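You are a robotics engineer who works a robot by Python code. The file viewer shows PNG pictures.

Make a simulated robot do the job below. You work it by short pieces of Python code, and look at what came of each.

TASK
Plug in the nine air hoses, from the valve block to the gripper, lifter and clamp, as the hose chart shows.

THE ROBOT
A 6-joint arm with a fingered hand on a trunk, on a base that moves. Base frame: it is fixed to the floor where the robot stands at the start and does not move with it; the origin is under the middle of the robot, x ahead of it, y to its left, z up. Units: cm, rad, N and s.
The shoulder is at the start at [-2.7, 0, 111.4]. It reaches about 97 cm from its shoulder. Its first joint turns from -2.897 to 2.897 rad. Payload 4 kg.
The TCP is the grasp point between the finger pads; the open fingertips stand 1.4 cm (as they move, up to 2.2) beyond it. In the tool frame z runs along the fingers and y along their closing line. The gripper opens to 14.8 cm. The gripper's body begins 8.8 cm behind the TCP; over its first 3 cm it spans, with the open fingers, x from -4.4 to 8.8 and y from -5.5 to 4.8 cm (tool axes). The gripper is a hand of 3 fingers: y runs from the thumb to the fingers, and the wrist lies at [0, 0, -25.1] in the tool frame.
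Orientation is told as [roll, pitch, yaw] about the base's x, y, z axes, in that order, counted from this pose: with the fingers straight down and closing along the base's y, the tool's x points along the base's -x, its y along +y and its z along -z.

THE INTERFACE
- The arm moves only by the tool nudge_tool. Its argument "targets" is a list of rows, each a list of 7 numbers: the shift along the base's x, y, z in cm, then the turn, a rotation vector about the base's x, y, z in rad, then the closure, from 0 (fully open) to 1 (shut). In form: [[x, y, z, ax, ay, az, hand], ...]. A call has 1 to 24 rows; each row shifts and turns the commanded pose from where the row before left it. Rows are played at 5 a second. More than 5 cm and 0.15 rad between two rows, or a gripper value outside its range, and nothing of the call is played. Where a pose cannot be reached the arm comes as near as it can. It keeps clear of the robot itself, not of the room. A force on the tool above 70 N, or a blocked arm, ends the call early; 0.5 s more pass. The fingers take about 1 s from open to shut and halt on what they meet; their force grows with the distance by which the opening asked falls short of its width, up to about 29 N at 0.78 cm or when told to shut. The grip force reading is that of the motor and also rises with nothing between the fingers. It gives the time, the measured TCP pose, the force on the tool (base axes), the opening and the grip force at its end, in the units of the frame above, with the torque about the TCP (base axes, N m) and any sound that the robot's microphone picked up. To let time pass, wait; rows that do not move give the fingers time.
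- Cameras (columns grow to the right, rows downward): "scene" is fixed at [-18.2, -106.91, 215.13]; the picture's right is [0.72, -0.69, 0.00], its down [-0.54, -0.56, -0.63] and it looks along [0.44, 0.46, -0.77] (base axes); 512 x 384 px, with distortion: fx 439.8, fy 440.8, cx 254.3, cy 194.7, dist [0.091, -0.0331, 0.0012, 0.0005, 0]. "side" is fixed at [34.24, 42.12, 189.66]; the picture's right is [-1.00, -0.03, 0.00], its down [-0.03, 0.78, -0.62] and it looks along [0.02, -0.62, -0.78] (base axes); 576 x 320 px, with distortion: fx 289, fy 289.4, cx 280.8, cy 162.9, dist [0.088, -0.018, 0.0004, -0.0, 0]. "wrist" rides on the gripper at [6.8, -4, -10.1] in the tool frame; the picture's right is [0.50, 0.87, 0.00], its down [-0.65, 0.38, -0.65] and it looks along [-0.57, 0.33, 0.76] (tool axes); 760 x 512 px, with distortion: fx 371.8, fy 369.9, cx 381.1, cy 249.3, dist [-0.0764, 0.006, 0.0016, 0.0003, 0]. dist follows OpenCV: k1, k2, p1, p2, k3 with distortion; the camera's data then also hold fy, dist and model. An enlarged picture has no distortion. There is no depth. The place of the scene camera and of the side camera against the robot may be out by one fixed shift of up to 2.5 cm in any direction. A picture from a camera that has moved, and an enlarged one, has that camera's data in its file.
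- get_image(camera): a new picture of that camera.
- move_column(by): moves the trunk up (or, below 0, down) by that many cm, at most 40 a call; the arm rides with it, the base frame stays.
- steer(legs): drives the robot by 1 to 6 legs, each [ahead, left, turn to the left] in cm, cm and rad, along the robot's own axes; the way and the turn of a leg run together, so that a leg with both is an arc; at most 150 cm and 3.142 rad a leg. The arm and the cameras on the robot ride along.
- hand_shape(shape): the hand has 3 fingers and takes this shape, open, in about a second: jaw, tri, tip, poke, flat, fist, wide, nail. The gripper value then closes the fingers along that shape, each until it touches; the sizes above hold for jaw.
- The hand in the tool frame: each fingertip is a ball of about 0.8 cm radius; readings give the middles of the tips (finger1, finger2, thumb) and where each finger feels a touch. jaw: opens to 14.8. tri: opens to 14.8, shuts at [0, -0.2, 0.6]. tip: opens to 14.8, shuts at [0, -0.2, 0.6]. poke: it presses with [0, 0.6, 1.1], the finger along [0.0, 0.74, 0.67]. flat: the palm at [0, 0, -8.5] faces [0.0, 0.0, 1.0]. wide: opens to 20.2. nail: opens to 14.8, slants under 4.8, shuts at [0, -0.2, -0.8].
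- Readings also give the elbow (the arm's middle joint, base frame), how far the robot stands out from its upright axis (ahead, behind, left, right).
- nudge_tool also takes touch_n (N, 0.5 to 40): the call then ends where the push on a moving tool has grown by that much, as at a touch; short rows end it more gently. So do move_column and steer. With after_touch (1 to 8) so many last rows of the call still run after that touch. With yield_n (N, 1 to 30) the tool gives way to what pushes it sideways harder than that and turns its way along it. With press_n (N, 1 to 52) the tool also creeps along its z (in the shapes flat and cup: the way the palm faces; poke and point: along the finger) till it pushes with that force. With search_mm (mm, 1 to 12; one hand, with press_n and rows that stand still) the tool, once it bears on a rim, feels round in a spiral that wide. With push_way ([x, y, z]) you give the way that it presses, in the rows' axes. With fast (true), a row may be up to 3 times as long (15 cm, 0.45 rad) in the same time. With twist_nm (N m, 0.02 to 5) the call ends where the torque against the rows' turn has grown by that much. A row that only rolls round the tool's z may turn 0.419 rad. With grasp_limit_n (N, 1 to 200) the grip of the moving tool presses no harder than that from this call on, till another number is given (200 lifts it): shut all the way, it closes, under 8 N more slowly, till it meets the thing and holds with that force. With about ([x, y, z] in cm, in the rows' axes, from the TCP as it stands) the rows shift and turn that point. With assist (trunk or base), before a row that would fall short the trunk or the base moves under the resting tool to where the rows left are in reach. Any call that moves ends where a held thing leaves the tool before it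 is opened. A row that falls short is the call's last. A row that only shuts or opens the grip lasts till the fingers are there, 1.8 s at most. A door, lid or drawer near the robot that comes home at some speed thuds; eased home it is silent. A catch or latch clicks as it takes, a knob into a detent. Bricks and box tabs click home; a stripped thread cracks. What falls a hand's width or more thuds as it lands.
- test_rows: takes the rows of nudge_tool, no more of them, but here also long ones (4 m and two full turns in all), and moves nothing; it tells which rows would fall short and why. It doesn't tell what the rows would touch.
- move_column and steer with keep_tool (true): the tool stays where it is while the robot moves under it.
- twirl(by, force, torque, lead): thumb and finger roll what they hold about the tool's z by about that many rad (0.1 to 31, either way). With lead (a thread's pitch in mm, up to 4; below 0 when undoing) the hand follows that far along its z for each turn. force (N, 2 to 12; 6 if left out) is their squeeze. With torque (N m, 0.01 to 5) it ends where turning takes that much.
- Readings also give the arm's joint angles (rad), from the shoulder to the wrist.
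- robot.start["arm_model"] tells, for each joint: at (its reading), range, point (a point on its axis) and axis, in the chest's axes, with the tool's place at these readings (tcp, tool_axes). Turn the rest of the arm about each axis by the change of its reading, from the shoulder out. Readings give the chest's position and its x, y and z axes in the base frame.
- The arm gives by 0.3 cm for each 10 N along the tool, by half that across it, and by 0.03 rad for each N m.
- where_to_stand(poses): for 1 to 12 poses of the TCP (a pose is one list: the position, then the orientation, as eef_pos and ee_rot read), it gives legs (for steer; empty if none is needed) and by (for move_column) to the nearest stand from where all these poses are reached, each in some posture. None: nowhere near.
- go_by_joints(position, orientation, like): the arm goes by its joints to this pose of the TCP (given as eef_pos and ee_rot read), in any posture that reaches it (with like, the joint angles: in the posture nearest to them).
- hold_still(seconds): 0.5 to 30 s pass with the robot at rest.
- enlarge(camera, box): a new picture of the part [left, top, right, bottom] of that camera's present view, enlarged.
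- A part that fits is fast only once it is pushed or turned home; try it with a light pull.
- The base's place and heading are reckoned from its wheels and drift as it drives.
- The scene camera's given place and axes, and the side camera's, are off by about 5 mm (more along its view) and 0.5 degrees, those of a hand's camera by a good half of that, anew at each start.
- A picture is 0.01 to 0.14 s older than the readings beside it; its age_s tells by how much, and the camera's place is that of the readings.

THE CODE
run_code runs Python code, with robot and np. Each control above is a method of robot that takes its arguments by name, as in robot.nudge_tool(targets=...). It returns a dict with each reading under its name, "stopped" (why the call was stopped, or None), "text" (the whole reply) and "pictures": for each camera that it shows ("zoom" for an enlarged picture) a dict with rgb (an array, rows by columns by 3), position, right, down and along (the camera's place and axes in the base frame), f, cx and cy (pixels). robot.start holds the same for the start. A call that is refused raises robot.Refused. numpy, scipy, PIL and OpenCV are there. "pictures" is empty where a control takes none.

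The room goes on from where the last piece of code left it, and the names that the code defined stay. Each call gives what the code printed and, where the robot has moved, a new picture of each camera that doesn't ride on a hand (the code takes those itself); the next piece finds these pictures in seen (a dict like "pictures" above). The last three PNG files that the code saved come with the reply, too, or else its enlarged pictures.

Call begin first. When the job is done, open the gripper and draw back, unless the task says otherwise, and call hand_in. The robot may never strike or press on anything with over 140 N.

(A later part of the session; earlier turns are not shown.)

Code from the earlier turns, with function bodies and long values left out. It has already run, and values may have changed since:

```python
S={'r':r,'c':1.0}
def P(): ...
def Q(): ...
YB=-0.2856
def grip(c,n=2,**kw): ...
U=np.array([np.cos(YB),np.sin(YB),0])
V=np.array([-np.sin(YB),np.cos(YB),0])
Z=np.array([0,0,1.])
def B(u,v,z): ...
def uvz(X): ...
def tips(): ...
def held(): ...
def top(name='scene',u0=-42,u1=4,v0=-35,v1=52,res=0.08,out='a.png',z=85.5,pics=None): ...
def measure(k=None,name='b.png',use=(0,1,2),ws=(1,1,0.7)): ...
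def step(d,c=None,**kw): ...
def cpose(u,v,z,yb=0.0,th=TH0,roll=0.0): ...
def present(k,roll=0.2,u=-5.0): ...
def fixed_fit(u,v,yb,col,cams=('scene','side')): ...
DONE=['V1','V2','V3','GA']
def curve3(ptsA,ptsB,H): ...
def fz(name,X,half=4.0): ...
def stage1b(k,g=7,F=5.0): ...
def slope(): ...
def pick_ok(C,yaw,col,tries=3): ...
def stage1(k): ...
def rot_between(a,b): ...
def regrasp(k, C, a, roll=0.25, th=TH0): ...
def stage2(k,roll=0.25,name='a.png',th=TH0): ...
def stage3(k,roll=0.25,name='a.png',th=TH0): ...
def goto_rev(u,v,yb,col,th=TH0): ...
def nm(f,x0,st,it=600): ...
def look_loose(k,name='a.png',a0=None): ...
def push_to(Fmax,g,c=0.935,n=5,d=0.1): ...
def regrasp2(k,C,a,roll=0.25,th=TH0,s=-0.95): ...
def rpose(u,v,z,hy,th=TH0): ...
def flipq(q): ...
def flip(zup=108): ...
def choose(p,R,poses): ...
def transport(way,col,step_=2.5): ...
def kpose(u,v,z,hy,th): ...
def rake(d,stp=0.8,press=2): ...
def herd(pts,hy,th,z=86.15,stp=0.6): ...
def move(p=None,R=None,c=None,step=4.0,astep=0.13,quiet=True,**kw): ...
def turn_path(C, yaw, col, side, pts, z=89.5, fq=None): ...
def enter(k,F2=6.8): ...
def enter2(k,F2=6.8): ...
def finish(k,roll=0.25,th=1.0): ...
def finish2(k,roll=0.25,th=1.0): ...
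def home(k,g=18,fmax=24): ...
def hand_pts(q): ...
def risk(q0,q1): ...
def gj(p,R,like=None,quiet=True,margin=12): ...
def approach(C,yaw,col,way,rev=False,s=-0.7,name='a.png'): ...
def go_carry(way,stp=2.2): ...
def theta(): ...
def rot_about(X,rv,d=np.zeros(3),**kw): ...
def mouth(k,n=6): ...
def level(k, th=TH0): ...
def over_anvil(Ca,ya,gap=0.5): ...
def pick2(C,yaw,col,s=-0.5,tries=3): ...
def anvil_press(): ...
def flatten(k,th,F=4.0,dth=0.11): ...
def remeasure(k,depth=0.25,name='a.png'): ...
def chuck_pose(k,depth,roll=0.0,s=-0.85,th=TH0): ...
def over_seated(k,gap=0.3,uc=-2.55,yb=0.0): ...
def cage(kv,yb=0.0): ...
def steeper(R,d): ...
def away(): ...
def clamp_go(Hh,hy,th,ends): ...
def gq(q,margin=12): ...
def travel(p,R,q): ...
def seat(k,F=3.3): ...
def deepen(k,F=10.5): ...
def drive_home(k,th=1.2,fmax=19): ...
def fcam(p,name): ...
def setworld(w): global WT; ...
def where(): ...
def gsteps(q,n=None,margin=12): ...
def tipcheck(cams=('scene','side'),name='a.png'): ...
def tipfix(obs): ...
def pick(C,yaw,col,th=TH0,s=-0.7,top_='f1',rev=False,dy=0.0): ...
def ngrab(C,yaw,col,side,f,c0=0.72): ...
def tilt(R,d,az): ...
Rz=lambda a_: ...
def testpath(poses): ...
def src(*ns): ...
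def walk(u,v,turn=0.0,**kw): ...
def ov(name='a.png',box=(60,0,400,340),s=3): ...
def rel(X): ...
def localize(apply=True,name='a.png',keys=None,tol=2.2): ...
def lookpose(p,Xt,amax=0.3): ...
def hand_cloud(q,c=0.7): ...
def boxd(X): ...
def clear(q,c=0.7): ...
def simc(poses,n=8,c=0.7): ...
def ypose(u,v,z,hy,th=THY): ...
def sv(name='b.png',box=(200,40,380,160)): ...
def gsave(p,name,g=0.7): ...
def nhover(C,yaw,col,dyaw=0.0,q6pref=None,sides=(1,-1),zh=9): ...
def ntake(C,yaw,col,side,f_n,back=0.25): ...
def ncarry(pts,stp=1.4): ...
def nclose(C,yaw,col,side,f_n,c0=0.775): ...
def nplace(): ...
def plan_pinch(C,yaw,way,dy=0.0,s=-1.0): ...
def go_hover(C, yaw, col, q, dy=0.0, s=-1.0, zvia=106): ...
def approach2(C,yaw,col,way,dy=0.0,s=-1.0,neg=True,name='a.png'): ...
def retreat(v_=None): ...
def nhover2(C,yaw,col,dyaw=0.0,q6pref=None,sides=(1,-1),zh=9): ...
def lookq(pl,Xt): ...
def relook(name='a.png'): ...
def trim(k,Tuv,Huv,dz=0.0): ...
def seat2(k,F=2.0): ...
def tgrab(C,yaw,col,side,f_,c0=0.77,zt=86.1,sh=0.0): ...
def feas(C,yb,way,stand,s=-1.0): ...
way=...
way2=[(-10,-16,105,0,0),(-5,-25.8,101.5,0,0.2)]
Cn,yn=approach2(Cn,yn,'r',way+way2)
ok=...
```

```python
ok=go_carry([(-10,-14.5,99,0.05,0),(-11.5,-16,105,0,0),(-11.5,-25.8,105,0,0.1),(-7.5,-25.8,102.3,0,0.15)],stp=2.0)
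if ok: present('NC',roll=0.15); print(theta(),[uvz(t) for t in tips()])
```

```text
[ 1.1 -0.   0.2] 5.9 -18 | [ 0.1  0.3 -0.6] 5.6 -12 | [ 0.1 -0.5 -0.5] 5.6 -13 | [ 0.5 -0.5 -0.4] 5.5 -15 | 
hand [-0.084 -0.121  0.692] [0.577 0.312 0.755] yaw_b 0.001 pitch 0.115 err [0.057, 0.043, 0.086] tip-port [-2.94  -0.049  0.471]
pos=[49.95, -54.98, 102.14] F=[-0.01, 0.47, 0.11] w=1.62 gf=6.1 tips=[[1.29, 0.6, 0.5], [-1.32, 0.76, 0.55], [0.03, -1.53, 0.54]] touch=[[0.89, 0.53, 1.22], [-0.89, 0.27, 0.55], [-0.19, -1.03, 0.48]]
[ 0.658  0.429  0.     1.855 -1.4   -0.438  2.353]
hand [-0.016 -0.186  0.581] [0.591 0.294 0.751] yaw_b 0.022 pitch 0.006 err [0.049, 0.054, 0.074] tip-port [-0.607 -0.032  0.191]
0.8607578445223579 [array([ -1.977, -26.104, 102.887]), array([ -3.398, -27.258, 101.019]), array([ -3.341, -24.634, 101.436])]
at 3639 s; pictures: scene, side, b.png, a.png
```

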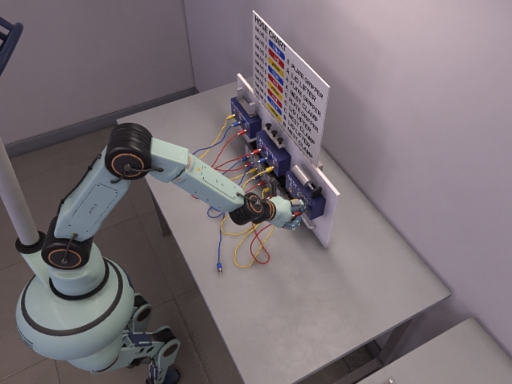

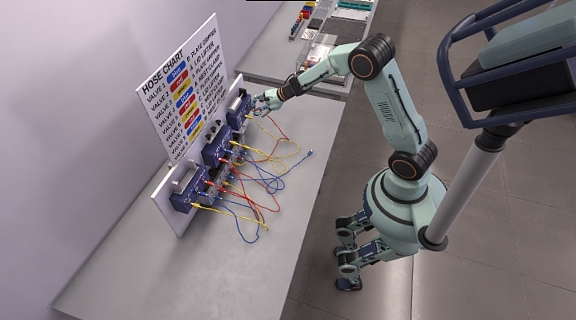

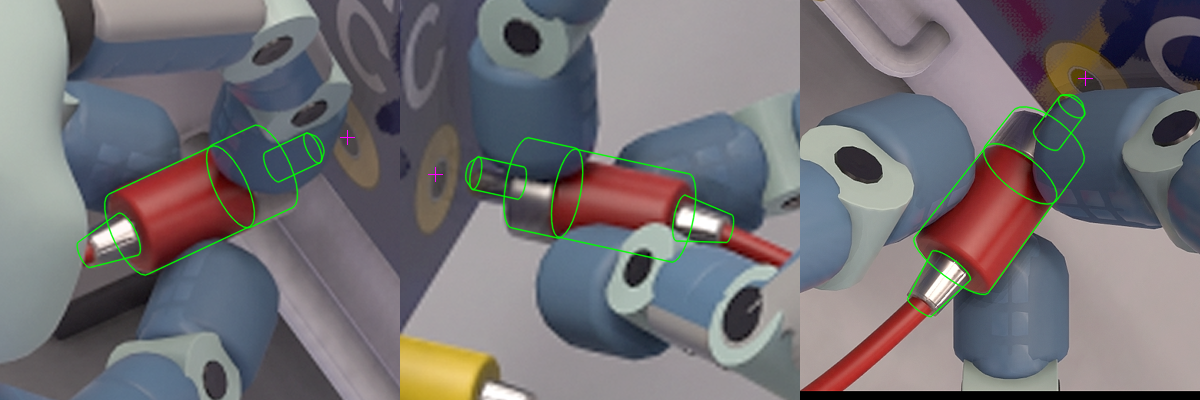

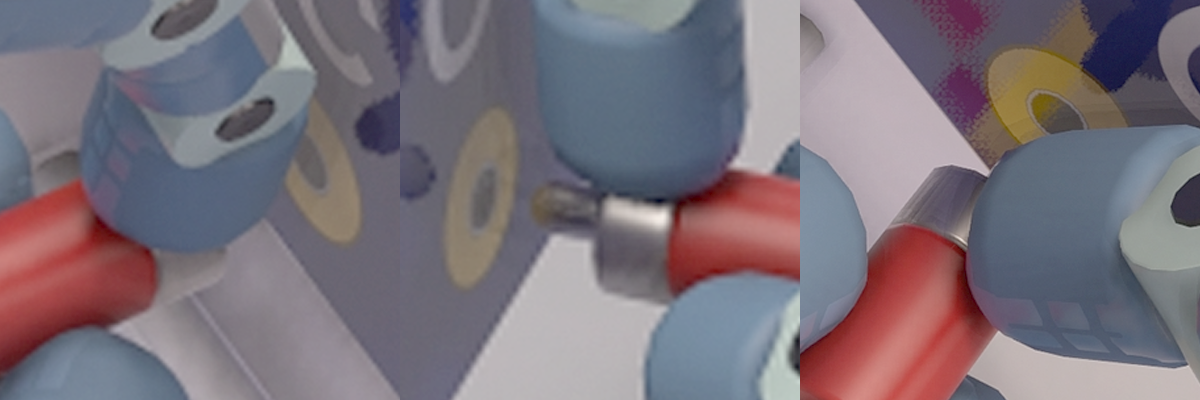

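```python
C_,a_=held(); Tp=C_+a_*2.31
rot_about(Tp,-V*0.10-U*0.27,-U*0.1,step=0.4); relook(); print(theta(),[uvz(t) for t in tips()],slope())
```

```text
0.9562925822697925 [array([ -2.24 , -25.736, 102.74 ]), array([ -3.434, -27.261, 101.121]), array([ -3.385, -24.632, 100.879])] -13
at 3641 s; pictures: scene, side, b.png, a.png
```

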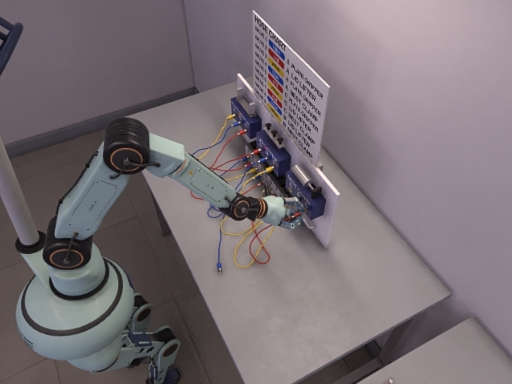

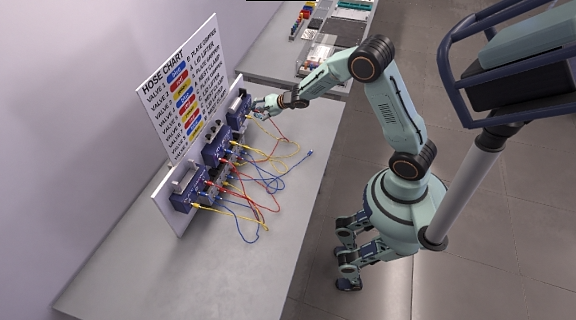

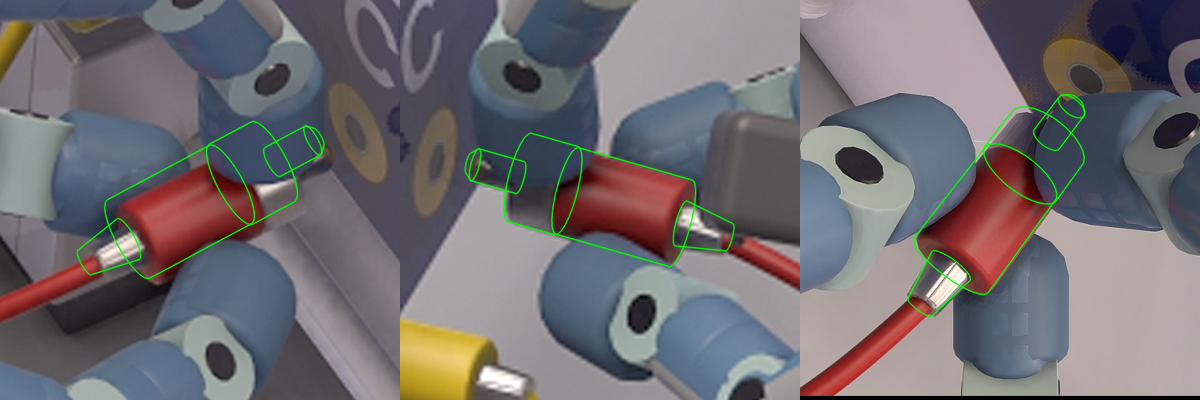

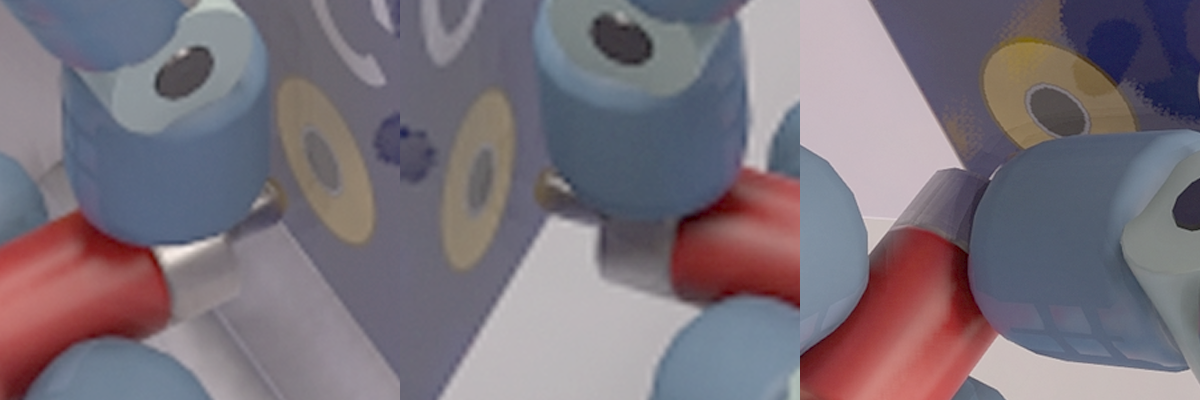

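```python
d=trim('NC',[(283,195),(536,187)],[(323,161),(480,180)])
if d[0]<-0.4: step(U*(-d[0]-0.3))
seat2('NC'); print([uvz(t) for t in tips()])
```

```text
tip-hole [-0.548 -0.14  -0.057]
 d [ 0.675 -0.045  0.19 ] F [-2.5  0.1  0.1] gf 7.9 w 1.65 TTT  
[array([ -1.499, -25.68 , 102.77 ]), array([ -2.775, -27.157, 101.236]), array([ -2.697, -24.593, 100.889])]
at 3647 s; pictures: scene, side, b.png, a.png
```

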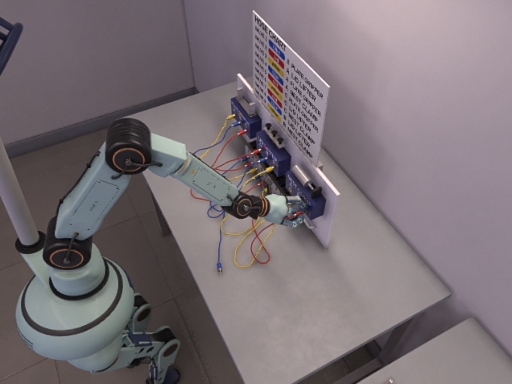

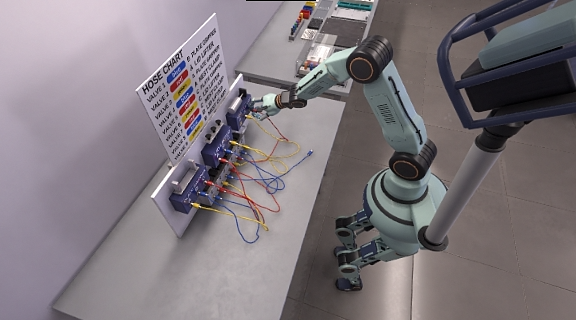

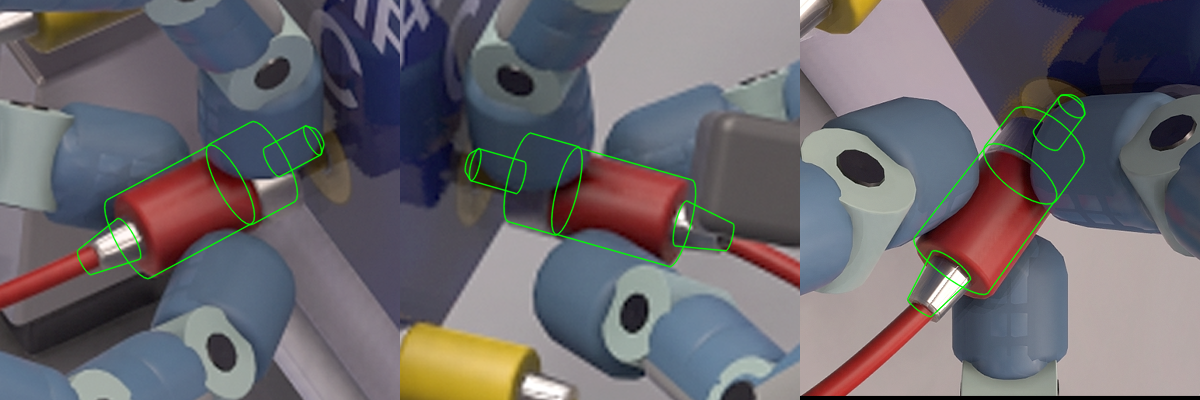

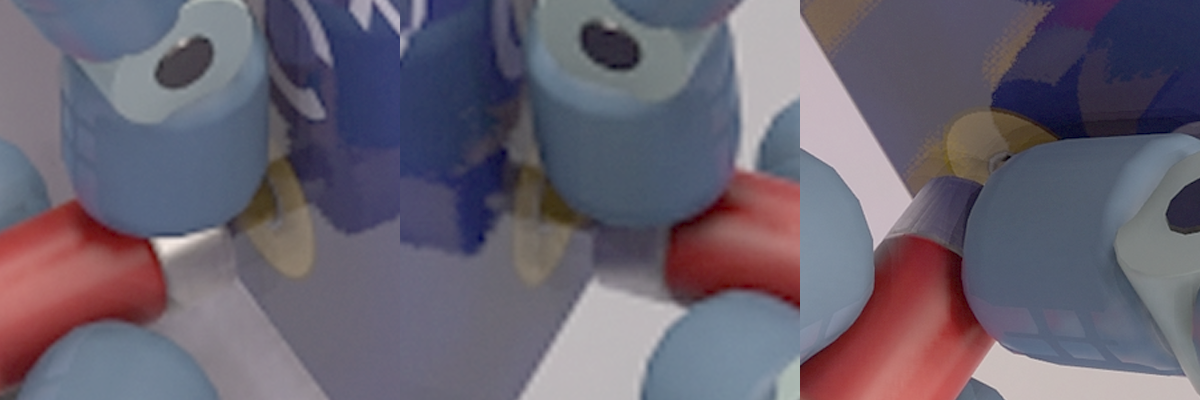

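```python
print(drive_home('NC',th=1.2,fmax=18)); print(DONE)
```

```text
th 1.07 -17 d [0.788 0.038 0.22 ] F [-2.  -0.1  0.3] gf 5.8 w 1.76 TTT  
th 1.18 -21 d [ 0.676 -0.086  0.15 ] F [-2.8  0.2 -0.6] gf 7.9 w 1.69 TTT  
 d [ 0.676 -0.086  0.17 ] F [-2.3  1.3 -0.7] gf 12.1 w 1.64 TTT  
 d [0.866 0.017 0.24 ] F [-4.9  1.4 -0.2] gf 16.0 w 1.69 TTT  
 d [0.933 0.15  0.16 ] F [-7.   0.8  1.2] gf 15.9 w 1.69 TTT  
 d [0.945 0.184 0.16 ] F [-7.7  0.2  1.5] gf 16.0 w 1.69 TTT  
 d [ 1.123 -0.089  0.16 ] F [-9.2  0.3  1.2] gf 16.4 w 1.72 TTT  
 d [1.129 0.078 0.1  ] F [-11.1   0.7   1.2] gf 16.4 w 1.75 TTT  
 d [1.411 0.031 0.2  ] F [-9.4 -0.   1. ] gf 15.7 w 1.7 TTT  
 d [1.52 0.05 0.26] F [-9.7 -0.1  0.9] gf 16.3 w 1.71 TTT  snap
 d [1.557 0.029 0.29 ] F [-12.9  -0.5  -0.8] gf 15.6 w 1.73 TTT  
pull test d [1.426 0.014 0.11 ] F [ 4.7 -0.9  0.3] gf 16.4 w 1.58 TTT  
 d [ 0.312 -0.081  0.62 ] F [-0.  -0.3  0.3] gf 0.0 w 2.54   
 d [-2.129  0.055  4.54 ] F [-0.1 -0.2  0.6] gf 0.1 w 3.01   
True
['V1', 'V2', 'V3', 'V4', 'V5', 'V6', 'LA', 'GA', 'GB', 'GC', 'V7', 'V8', 'V9', 'LC', 'LB', 'NB', 'NC']
at 3667 s; pictures: scene, side, c.png
```

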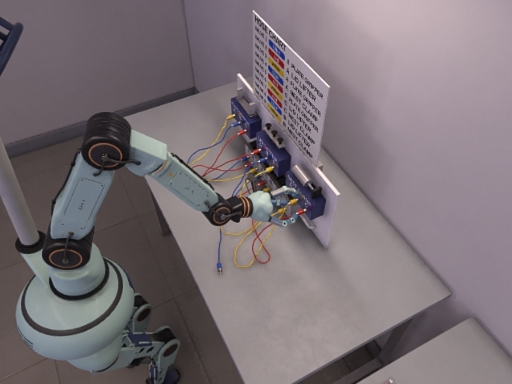

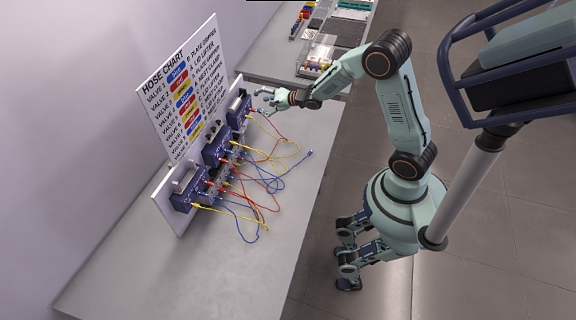

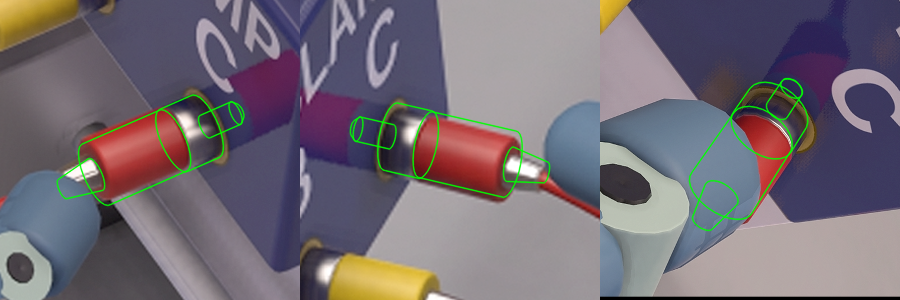

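```python
move(P()+Z*2,step=2); retreat(-26)
top('side',-42,8,-45,20,0.06,'a.png')
Cn,yn=fixed_fit(-30.3,-23.2,-1.85,'b',cams=('side',)); yb=(yn-YB+np.pi)%(2*np.pi)-np.pi; print(yb)
way=[(-29.5,-23.5,89.5,yb,0),(-27,-22.5,92,-1.0,0),(-22,-18,93.5,-0.3,0),(-13,-14.5,93,0.08,0),(-6,-14.7,92.5,0.08,0)]
way2=[(-8,-15,98,0,0),(-5,-16.2,101.5,0,0.1)]
print(feas(Cn,yb,way+way2,uvz(np.r_[S['r']['robot x, y, heading'][:2],0])[:2]))
```

```text
fixed fit [-30.234 -23.171  85.63 ] yaw_b -1.86 err 0.07
-1.860812568258017
[(0.107, 0.79, 0.44, [0.09, 0.71, 0.0, 2.0, 2.19, -1.1, 0.75]), (0.244, 1.02, 0.28, [0.09, 0.71, 0.0, 2.0, -0.95, 1.1, -2.39])]
at 3669 s; pictures: scene, side, a.png
```

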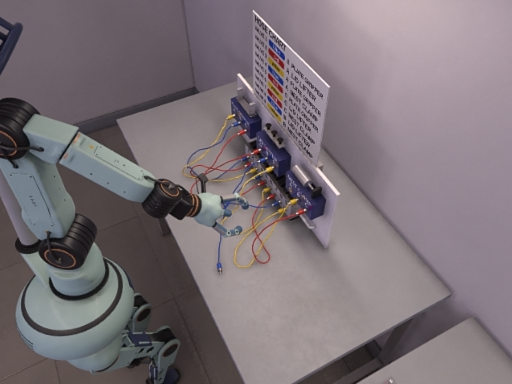

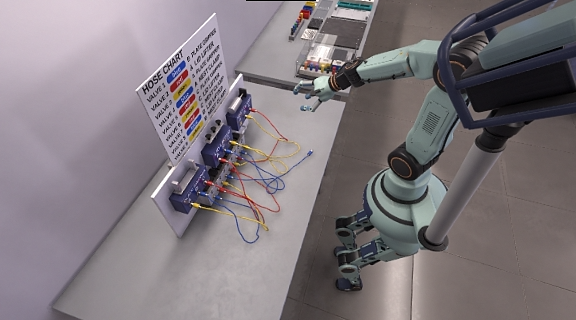

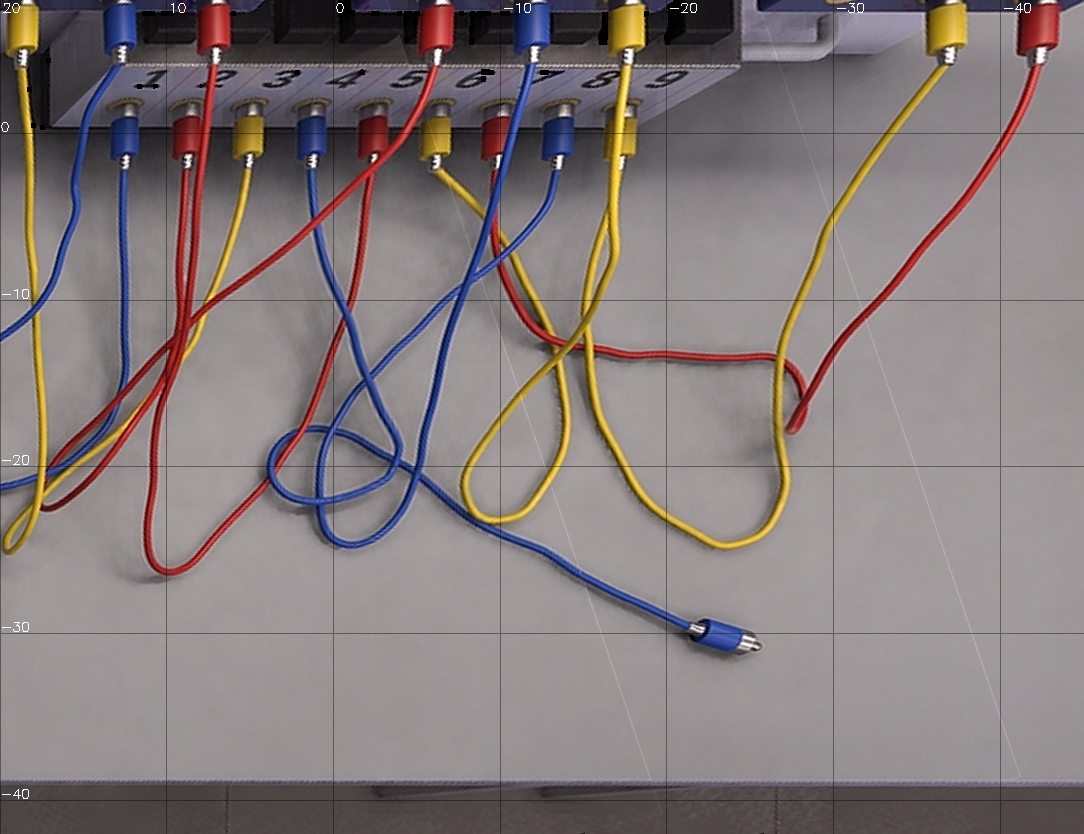

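```python
way=[(-29.5,-23.5,89.5,yb,0),(-25,-22,92,-1.4,0),(-19,-18,94,-0.8,0),(-12,-14.8,93.5,-0.1,0),(-6,-14.7,92.5,0.08,0)]
fe=feas(Cn,yb,way+way2,uvz(np.r_[S['r']['robot x, y, heading'][:2],0])[:2]); print(fe)
if fe[0][0]<0.01: Cn,yn=approach2(Cn,yn,'b',way+way2)
```

```text
[(0.0, 0.79, 0.44, [0.09, 0.71, 0.0, 2.0, 2.19, -1.1, 0.75]), (0.232, 1.02, 0.28, [0.09, 0.71, 0.0, 2.0, -0.95, 1.1, -2.39])]
[ 0.087  0.709  0.     2.001 -0.948  1.101 -2.39 ] [ 0.31   0.288  0.     2.083 -2.862  0.28  -2.271] err 0.232 sc 1.02 min|q5| 0.28
[ 0.087  0.708  0.     2.002  2.194 -1.1    0.752] [ 0.457  0.313  0.     2.112 -0.609 -0.443  1.635] err 0.000 sc 0.79 min|q5| 0.44
two-step risk 20.0
plug uvz [-30.505 -23.24   85.63 ] yaw_b -1.87 err 0.044
[ 0.035  0.607  0.     1.986  2.271 -1.185  0.665]
at 3683 s; pictures: scene, side, a.png
```

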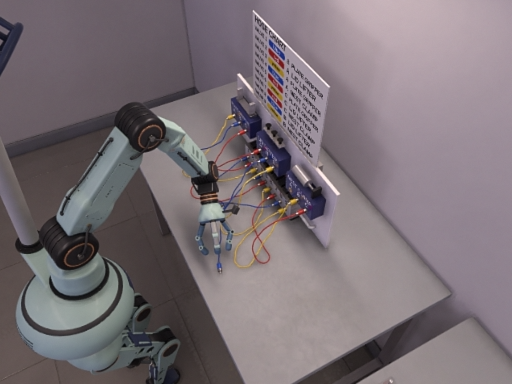

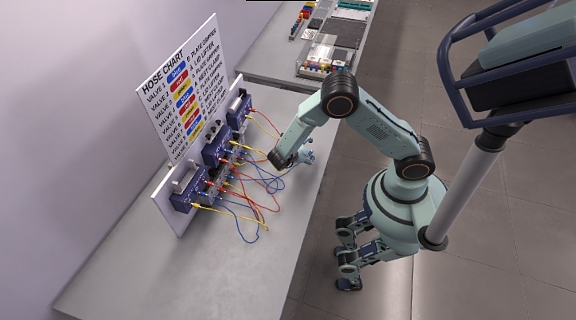

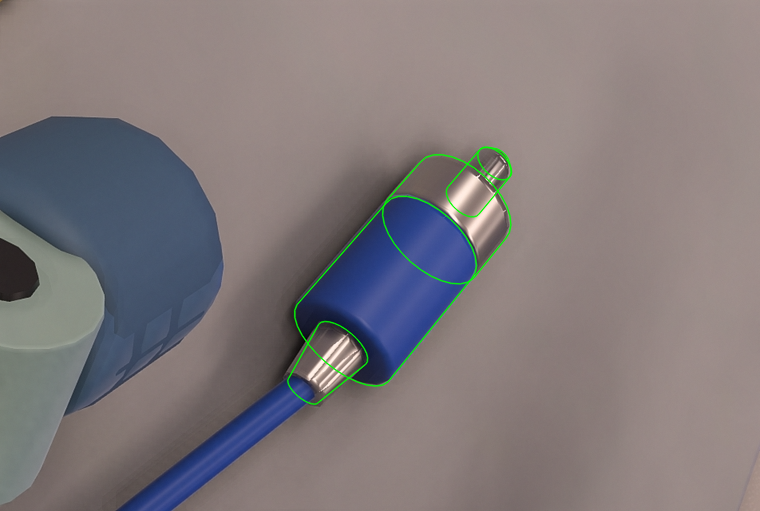

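```python
ok=pick2(Cn,yn,'b',s=-1.0); print(ok)
if ok:
    okc=simc([cpose(*a_[:4],roll=a_[4]) for a_ in way],n=5,c=0.85)
    ok=okc and go_carry(way[:4],stp=1.3)
    measure(None,'b.png'); sv('c.png',box=(220,100,364,200))
```

```text
plug uvz [-30.391 -23.222  85.63 ] yaw_b -1.87 err 0.084
touch at tips z [88.69  85.914 85.916] [None, None, [-0.5, -2.32, 1.49]]
pos=[24.88, -44.25, 86.62] F=[0.99, -0.93, 4.73] w=2.1 gf=4.2 tips=[[1.04, 0.56, 0.29], [-1.28, 0.9, 0.39], [-0.01, -1.53, 0.42]] touch=[None, [-1.04, 0.39, 0.48], [-0.41, -1.37, 1.0]]
[87.418 85.857 85.746]
pos=[24.93, -44.34, 88.61] F=[0.23, 0.05, -0.08] w=2.0 gf=2.7 tips=[[1.24, 0.61, 0.33], [-1.5, 0.81, 0.51], [0.05, -1.69, 0.48]] touch=[None, [-1.04, 0.23, 0.6], [-0.39, -1.16, 0.5]]
slope 3
True
[ 0.1   0.62  0.    2.    2.22 -1.15  0.67] err 0.000 dq 0.01 clear [18.3 17.8]
[ 0.03  0.5   0.    2.18  1.85 -1.01  0.66] err 0.000 dq 0.08 clear [17.3 18.8]
[ 0.04  0.38  0.    2.36  1.21 -0.84  0.75] err 0.000 dq 0.15 clear [17.3 24.4]
[ 0.33  0.4   0.    2.37  0.   -0.72  1.1 ] err 0.000 dq 0.26 clear [11.  27.9]
[ 0.41  0.51  0.    2.16 -0.37 -0.64  1.26] err 0.000 dq 0.08 clear [ 4.9 21.9]
[ 0.1 -0.1 -1.3] 2.6 1 | [ 0.   0.7 -0.1] 3.1 0 | [ 0.7  0.6 -0.2] 3.3 11 | [-0.4  0.7 -0.3] 2.7 11 | 
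hand [-0.251 -0.216  1.184] [0.61  0.339 0.717] yaw_b -0.094 pitch 0.160 err [0.032, 0.077, 0.07] tip-port None
at 3701 s; pictures: scene, side, a.png, b.png, c.png
```

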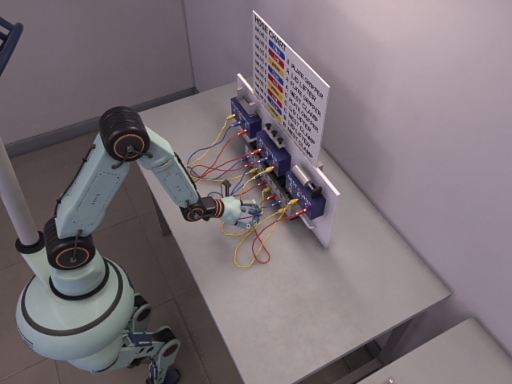

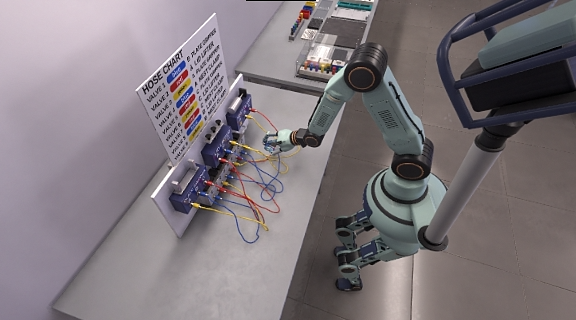

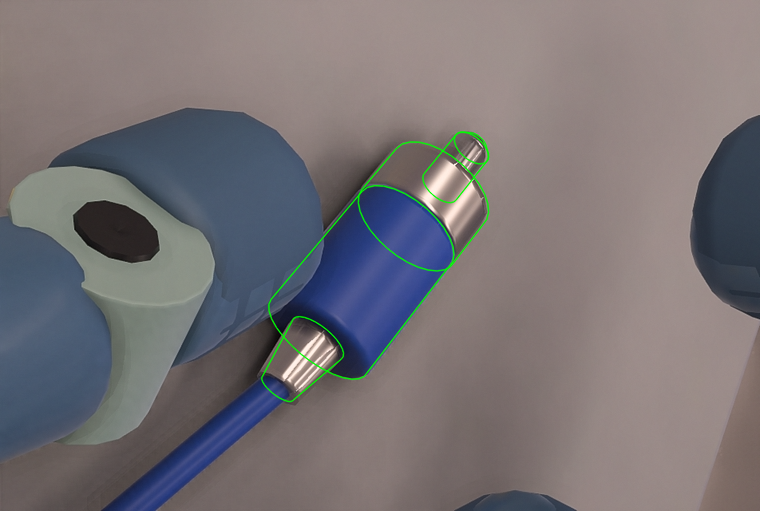

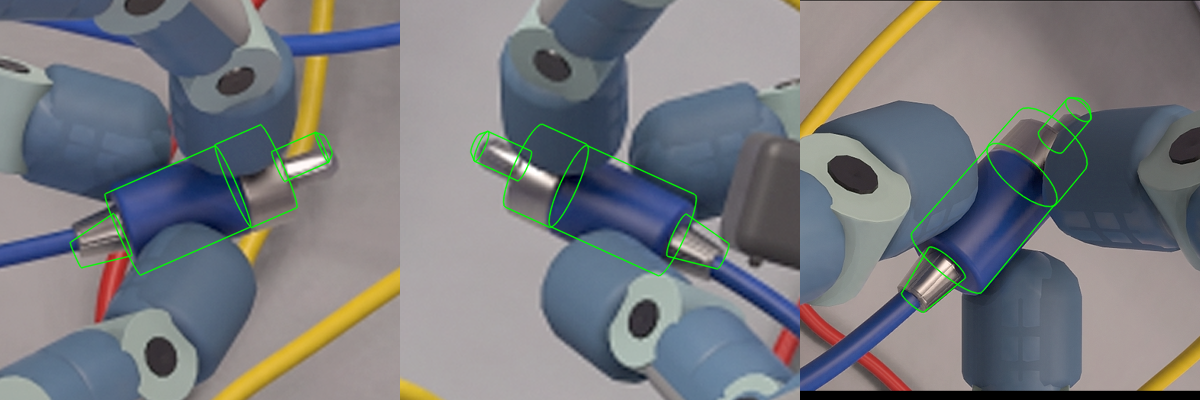

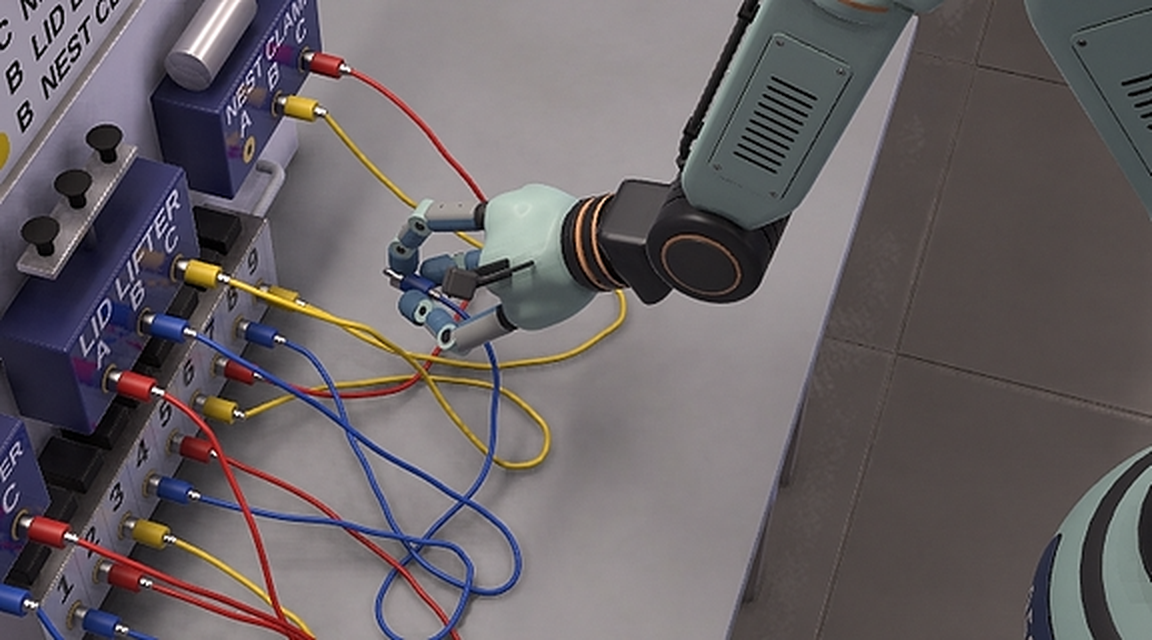

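```python
ok=go_carry(way[4:],stp=1.2)
if ok: ok=cage('V9',0.08); print(ok)
sv('a.png',box=(220,100,364,200))
```

```text
[-0.3 -0.3  0.6] 2.9 9 | 
hand [-0.348 -0.187  1.134] [0.564 0.378 0.734] yaw_b 0.034 pitch 0.132 err [0.035, 0.035, 0.035] tip-port None
off [ 0.46 -0.04 -0.1 ] dyaw 0.05 slope 8
 d [ 0.119  0.095 -0.7  ] F [-0.8 -0.4  1.8] gf 2.9 w 2.0 -TT  
[90.334 90.283] 4
 d [ 0.086 -0.049 -0.86 ] F [-1.6  0.1  3. ] gf 1.5 w 1.93 -TT  
   side tips z [90.05 90.12] slope 0
 d [ 0.129 -0.017 -0.94 ] F [-1.1 -1.   1.4] gf 1.3 w 1.97 -TT  
   side tips z [90.02 90.04] slope 1
 d [ 0.131 -0.099 -1.12 ] F [-0.1  0.4  1.5] gf 1.3 w 1.97 TTT  
   side tips z [89.75 89.86] slope -7
 d [ 0.128 -0.09  -1.31 ] F [-0.6  0.8  1.7] gf 1.7 w 1.96 TTT  
   side tips z [89.56 89.67] slope -19
 d [ 0.1   -0.025 -0.93 ] F [-0.3  0.1 -0.4] gf 5.9 w 1.87 TTT  
-26
pos=[48.92, -42.45, 95.23] F=[0.01, 0.06, -0.32] w=1.84 gf=5.3 tips=[[1.21, 0.71, 0.49], [-1.41, 0.73, 0.57], [-0.03, -1.5, 0.44]] touch=[[0.64, 0.5, 0.77], [-0.95, 0.4, 0.45], [-0.32, -0.91, 0.23]]
-20
hand [-0.113 -0.051  0.649] [0.481 0.313 0.819] yaw_b 0.093 pitch 0.000 err [0.028, 0.034, 0.062] tip-port None
True
at 3716 s; pictures: scene, side, b.png, c.png, a.png
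```

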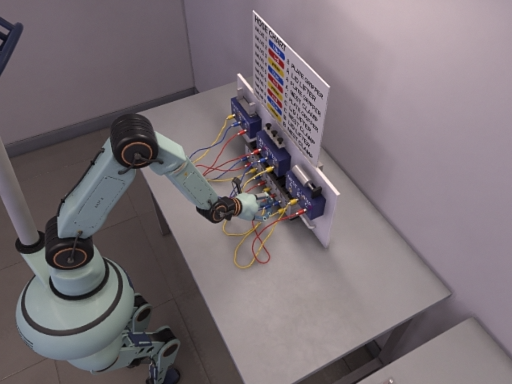

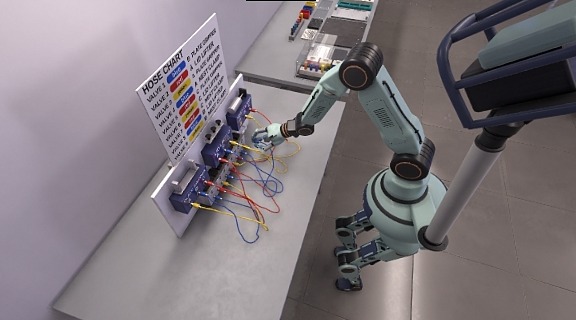

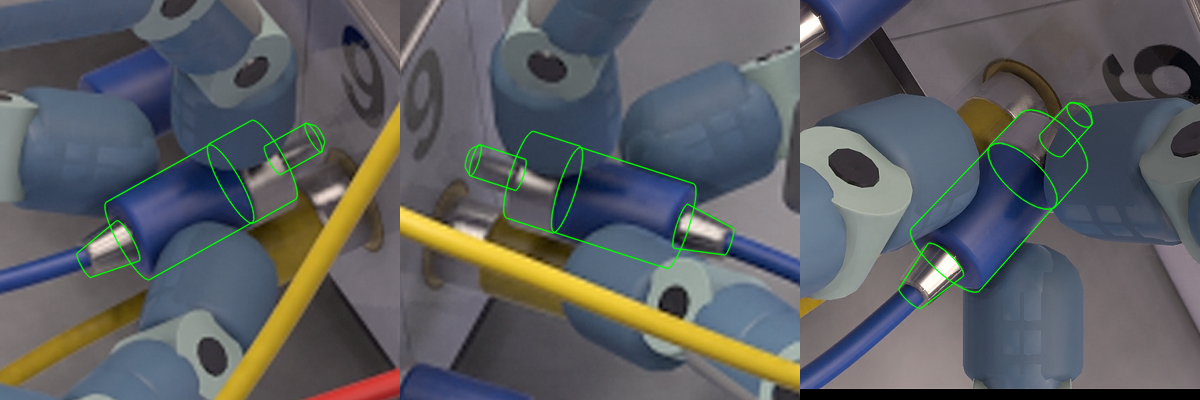

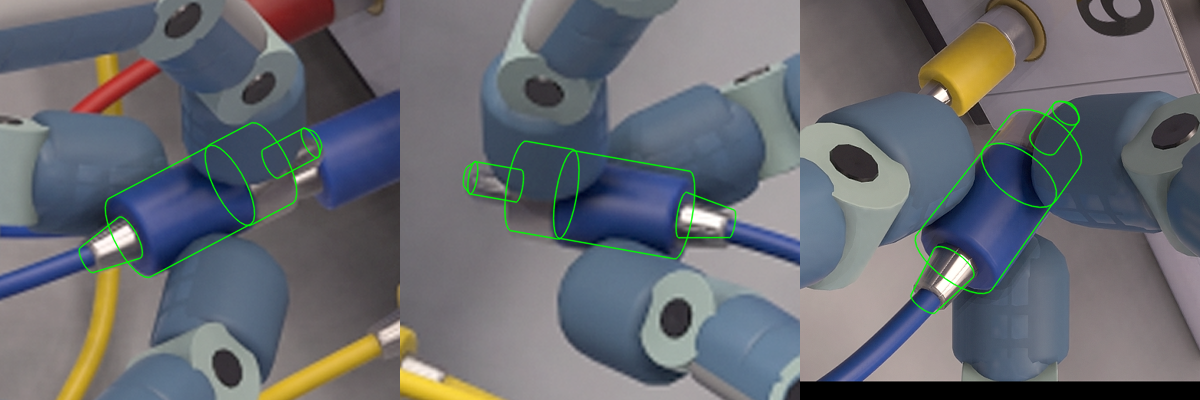

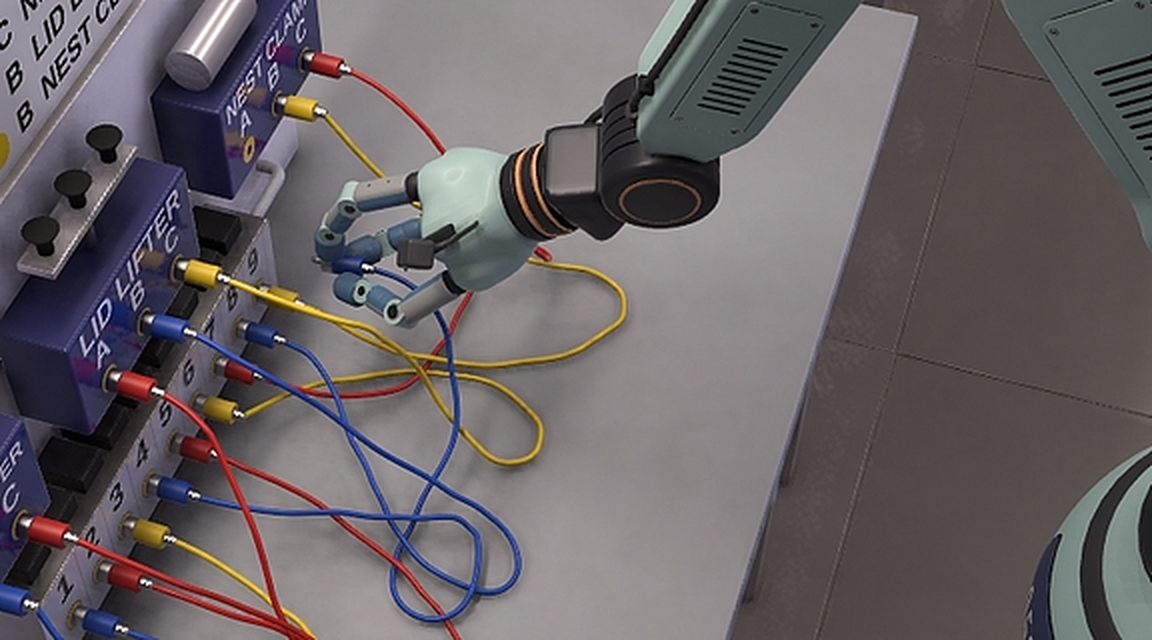

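```python
ok=go_carry([(-8,-14.2,98,0.03,0),(-8,-14.4,102.5,0,0),(-7,-16.2,102,0,0.0)],stp=1.5)
if ok: present('NA',roll=0.0); print(theta(),[uvz(t) for t in tips()])
```

```text
[ 0.3  0.6 -0.7] 5.6 -25 | [-0.5 -0.4  0.6] 6.1 -23 | [-0.8 -0.9  0.3] 5.7 -24 | 
hand [0.119 0.046 0.694] [0.498 0.361 0.789] yaw_b -0.061 pitch 0.046 err [0.039, 0.018, 0.113] tip-port [-2.79  -0.08  -0.079]
pos=[52.51, -45.62, 101.79] F=[-0.03, 0.32, -0.68] w=1.84 gf=5.7 tips=[[1.21, 0.67, 0.47], [-1.36, 0.78, 0.51], [-0.03, -1.5, 0.44]] touch=[[0.77, 0.41, 0.8], [-0.86, 0.42, 0.43], [-0.07, -0.86, 0.3]]
[ 0.438  0.367  0.     1.995 -0.717 -0.335  1.639]
hand [ 0.001 -0.055  0.638] [0.483 0.346 0.805] yaw_b 0.002 pitch -0.026 err [0.023, 0.039, 0.053] tip-port [-0.474 -0.112 -0.21 ]
0.9106523283417439 [array([ -2.051, -16.29 , 102.594]), array([ -3.265, -17.754, 100.862]), array([ -3.471, -15.122, 100.901])]
at 3723 s; pictures: scene, side, b.png, a.png
```

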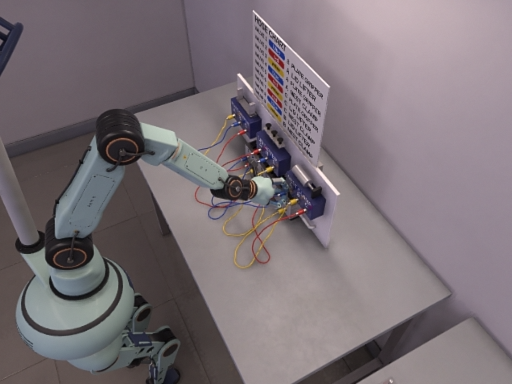

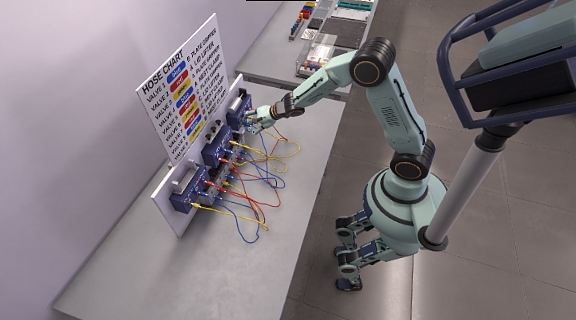

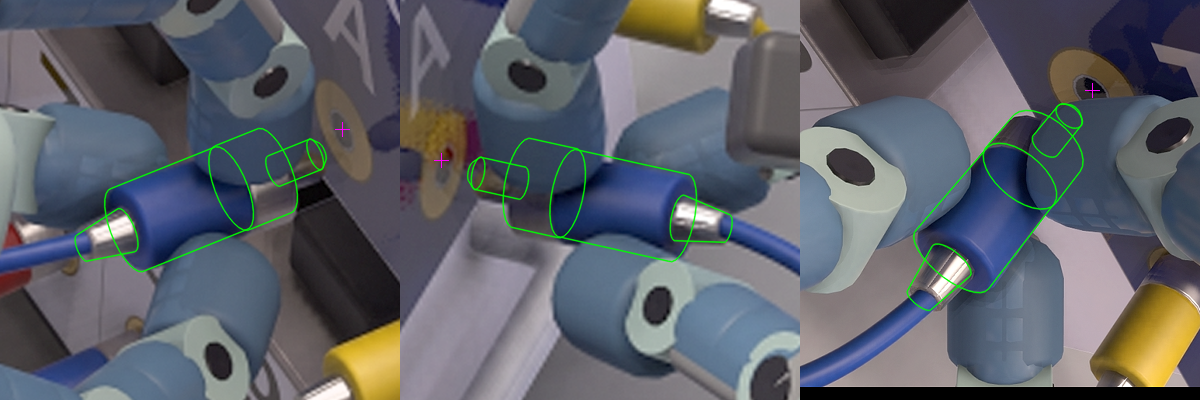

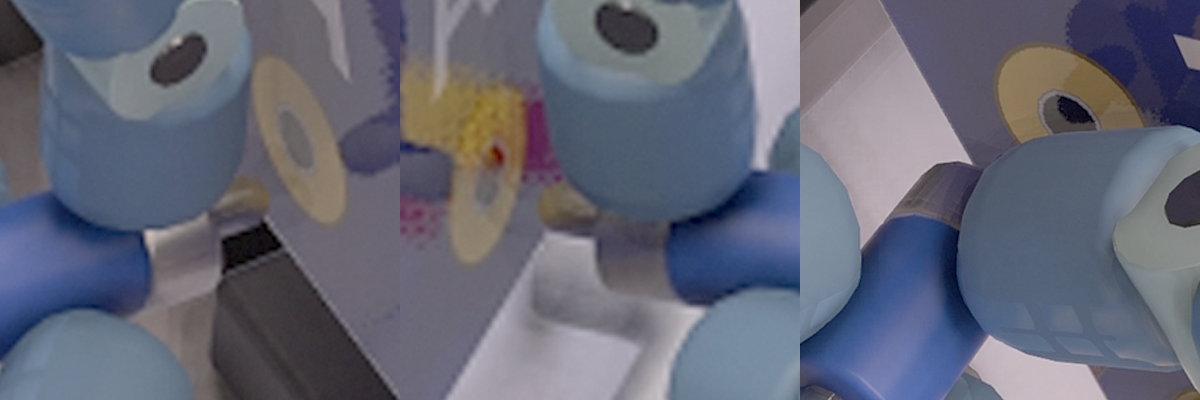

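```python
d=trim('NA',[(268,195),(539,204)],[(296,140),(490,175)])
C_,a_=held(); rot_about(C_+a_*2.31,-V*0.05,U*(-d[0]-0.35),step=0.4); relook()
```

```text
tip-hole [-0.404 -0.182 -0.441]
at 3725 s; pictures: scene, side, b.png, a.png
```

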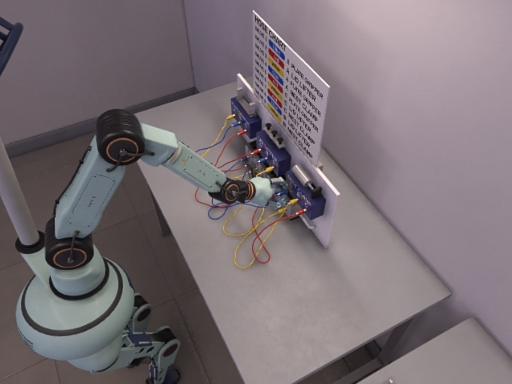

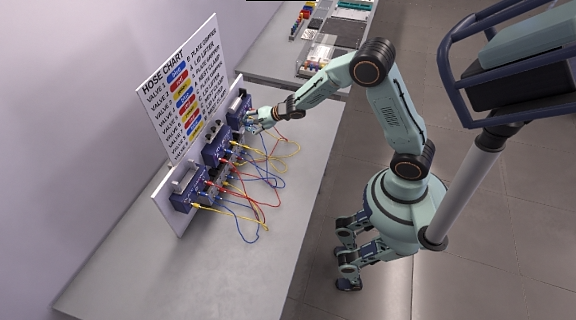

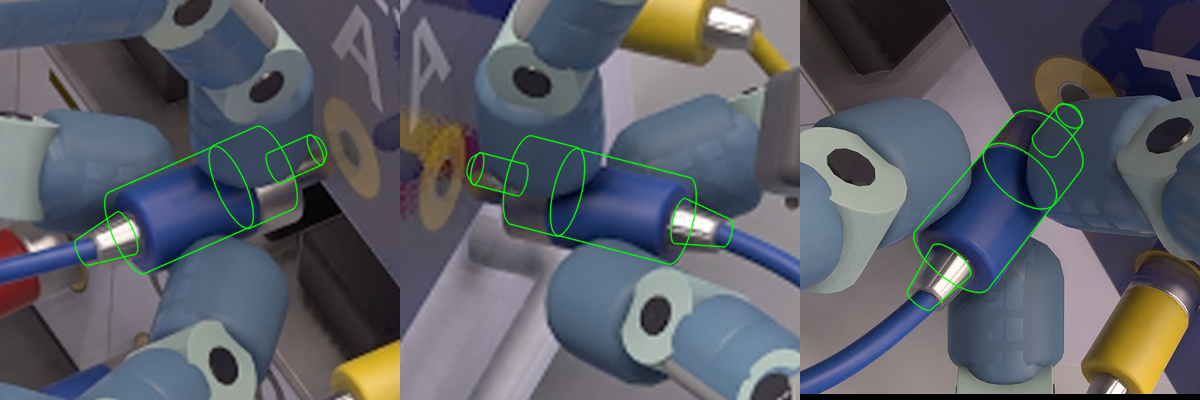

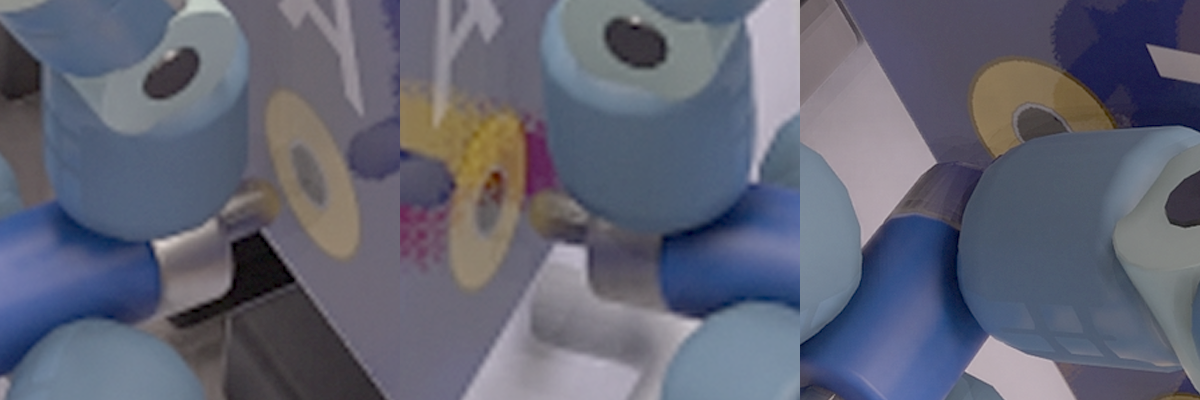

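```python
d=trim('NA',[(278,197),(531,210)],[(311,174),(490,202)])
seat2('NA'); print([uvz(t) for t in tips()])
```

```text
tip-hole [-0.417 -0.069 -0.048]
 d [ 0.888 -0.142 -0.04 ] F [-3.6 -0.3 -0. ] gf 8.2 w 1.77 TTT  
[array([ -1.469, -16.071, 103.024]), array([ -2.464, -17.507, 101.24 ]), array([ -2.632, -15.014, 101.358])]
at 3731 s; pictures: scene, side, b.png, a.png
```

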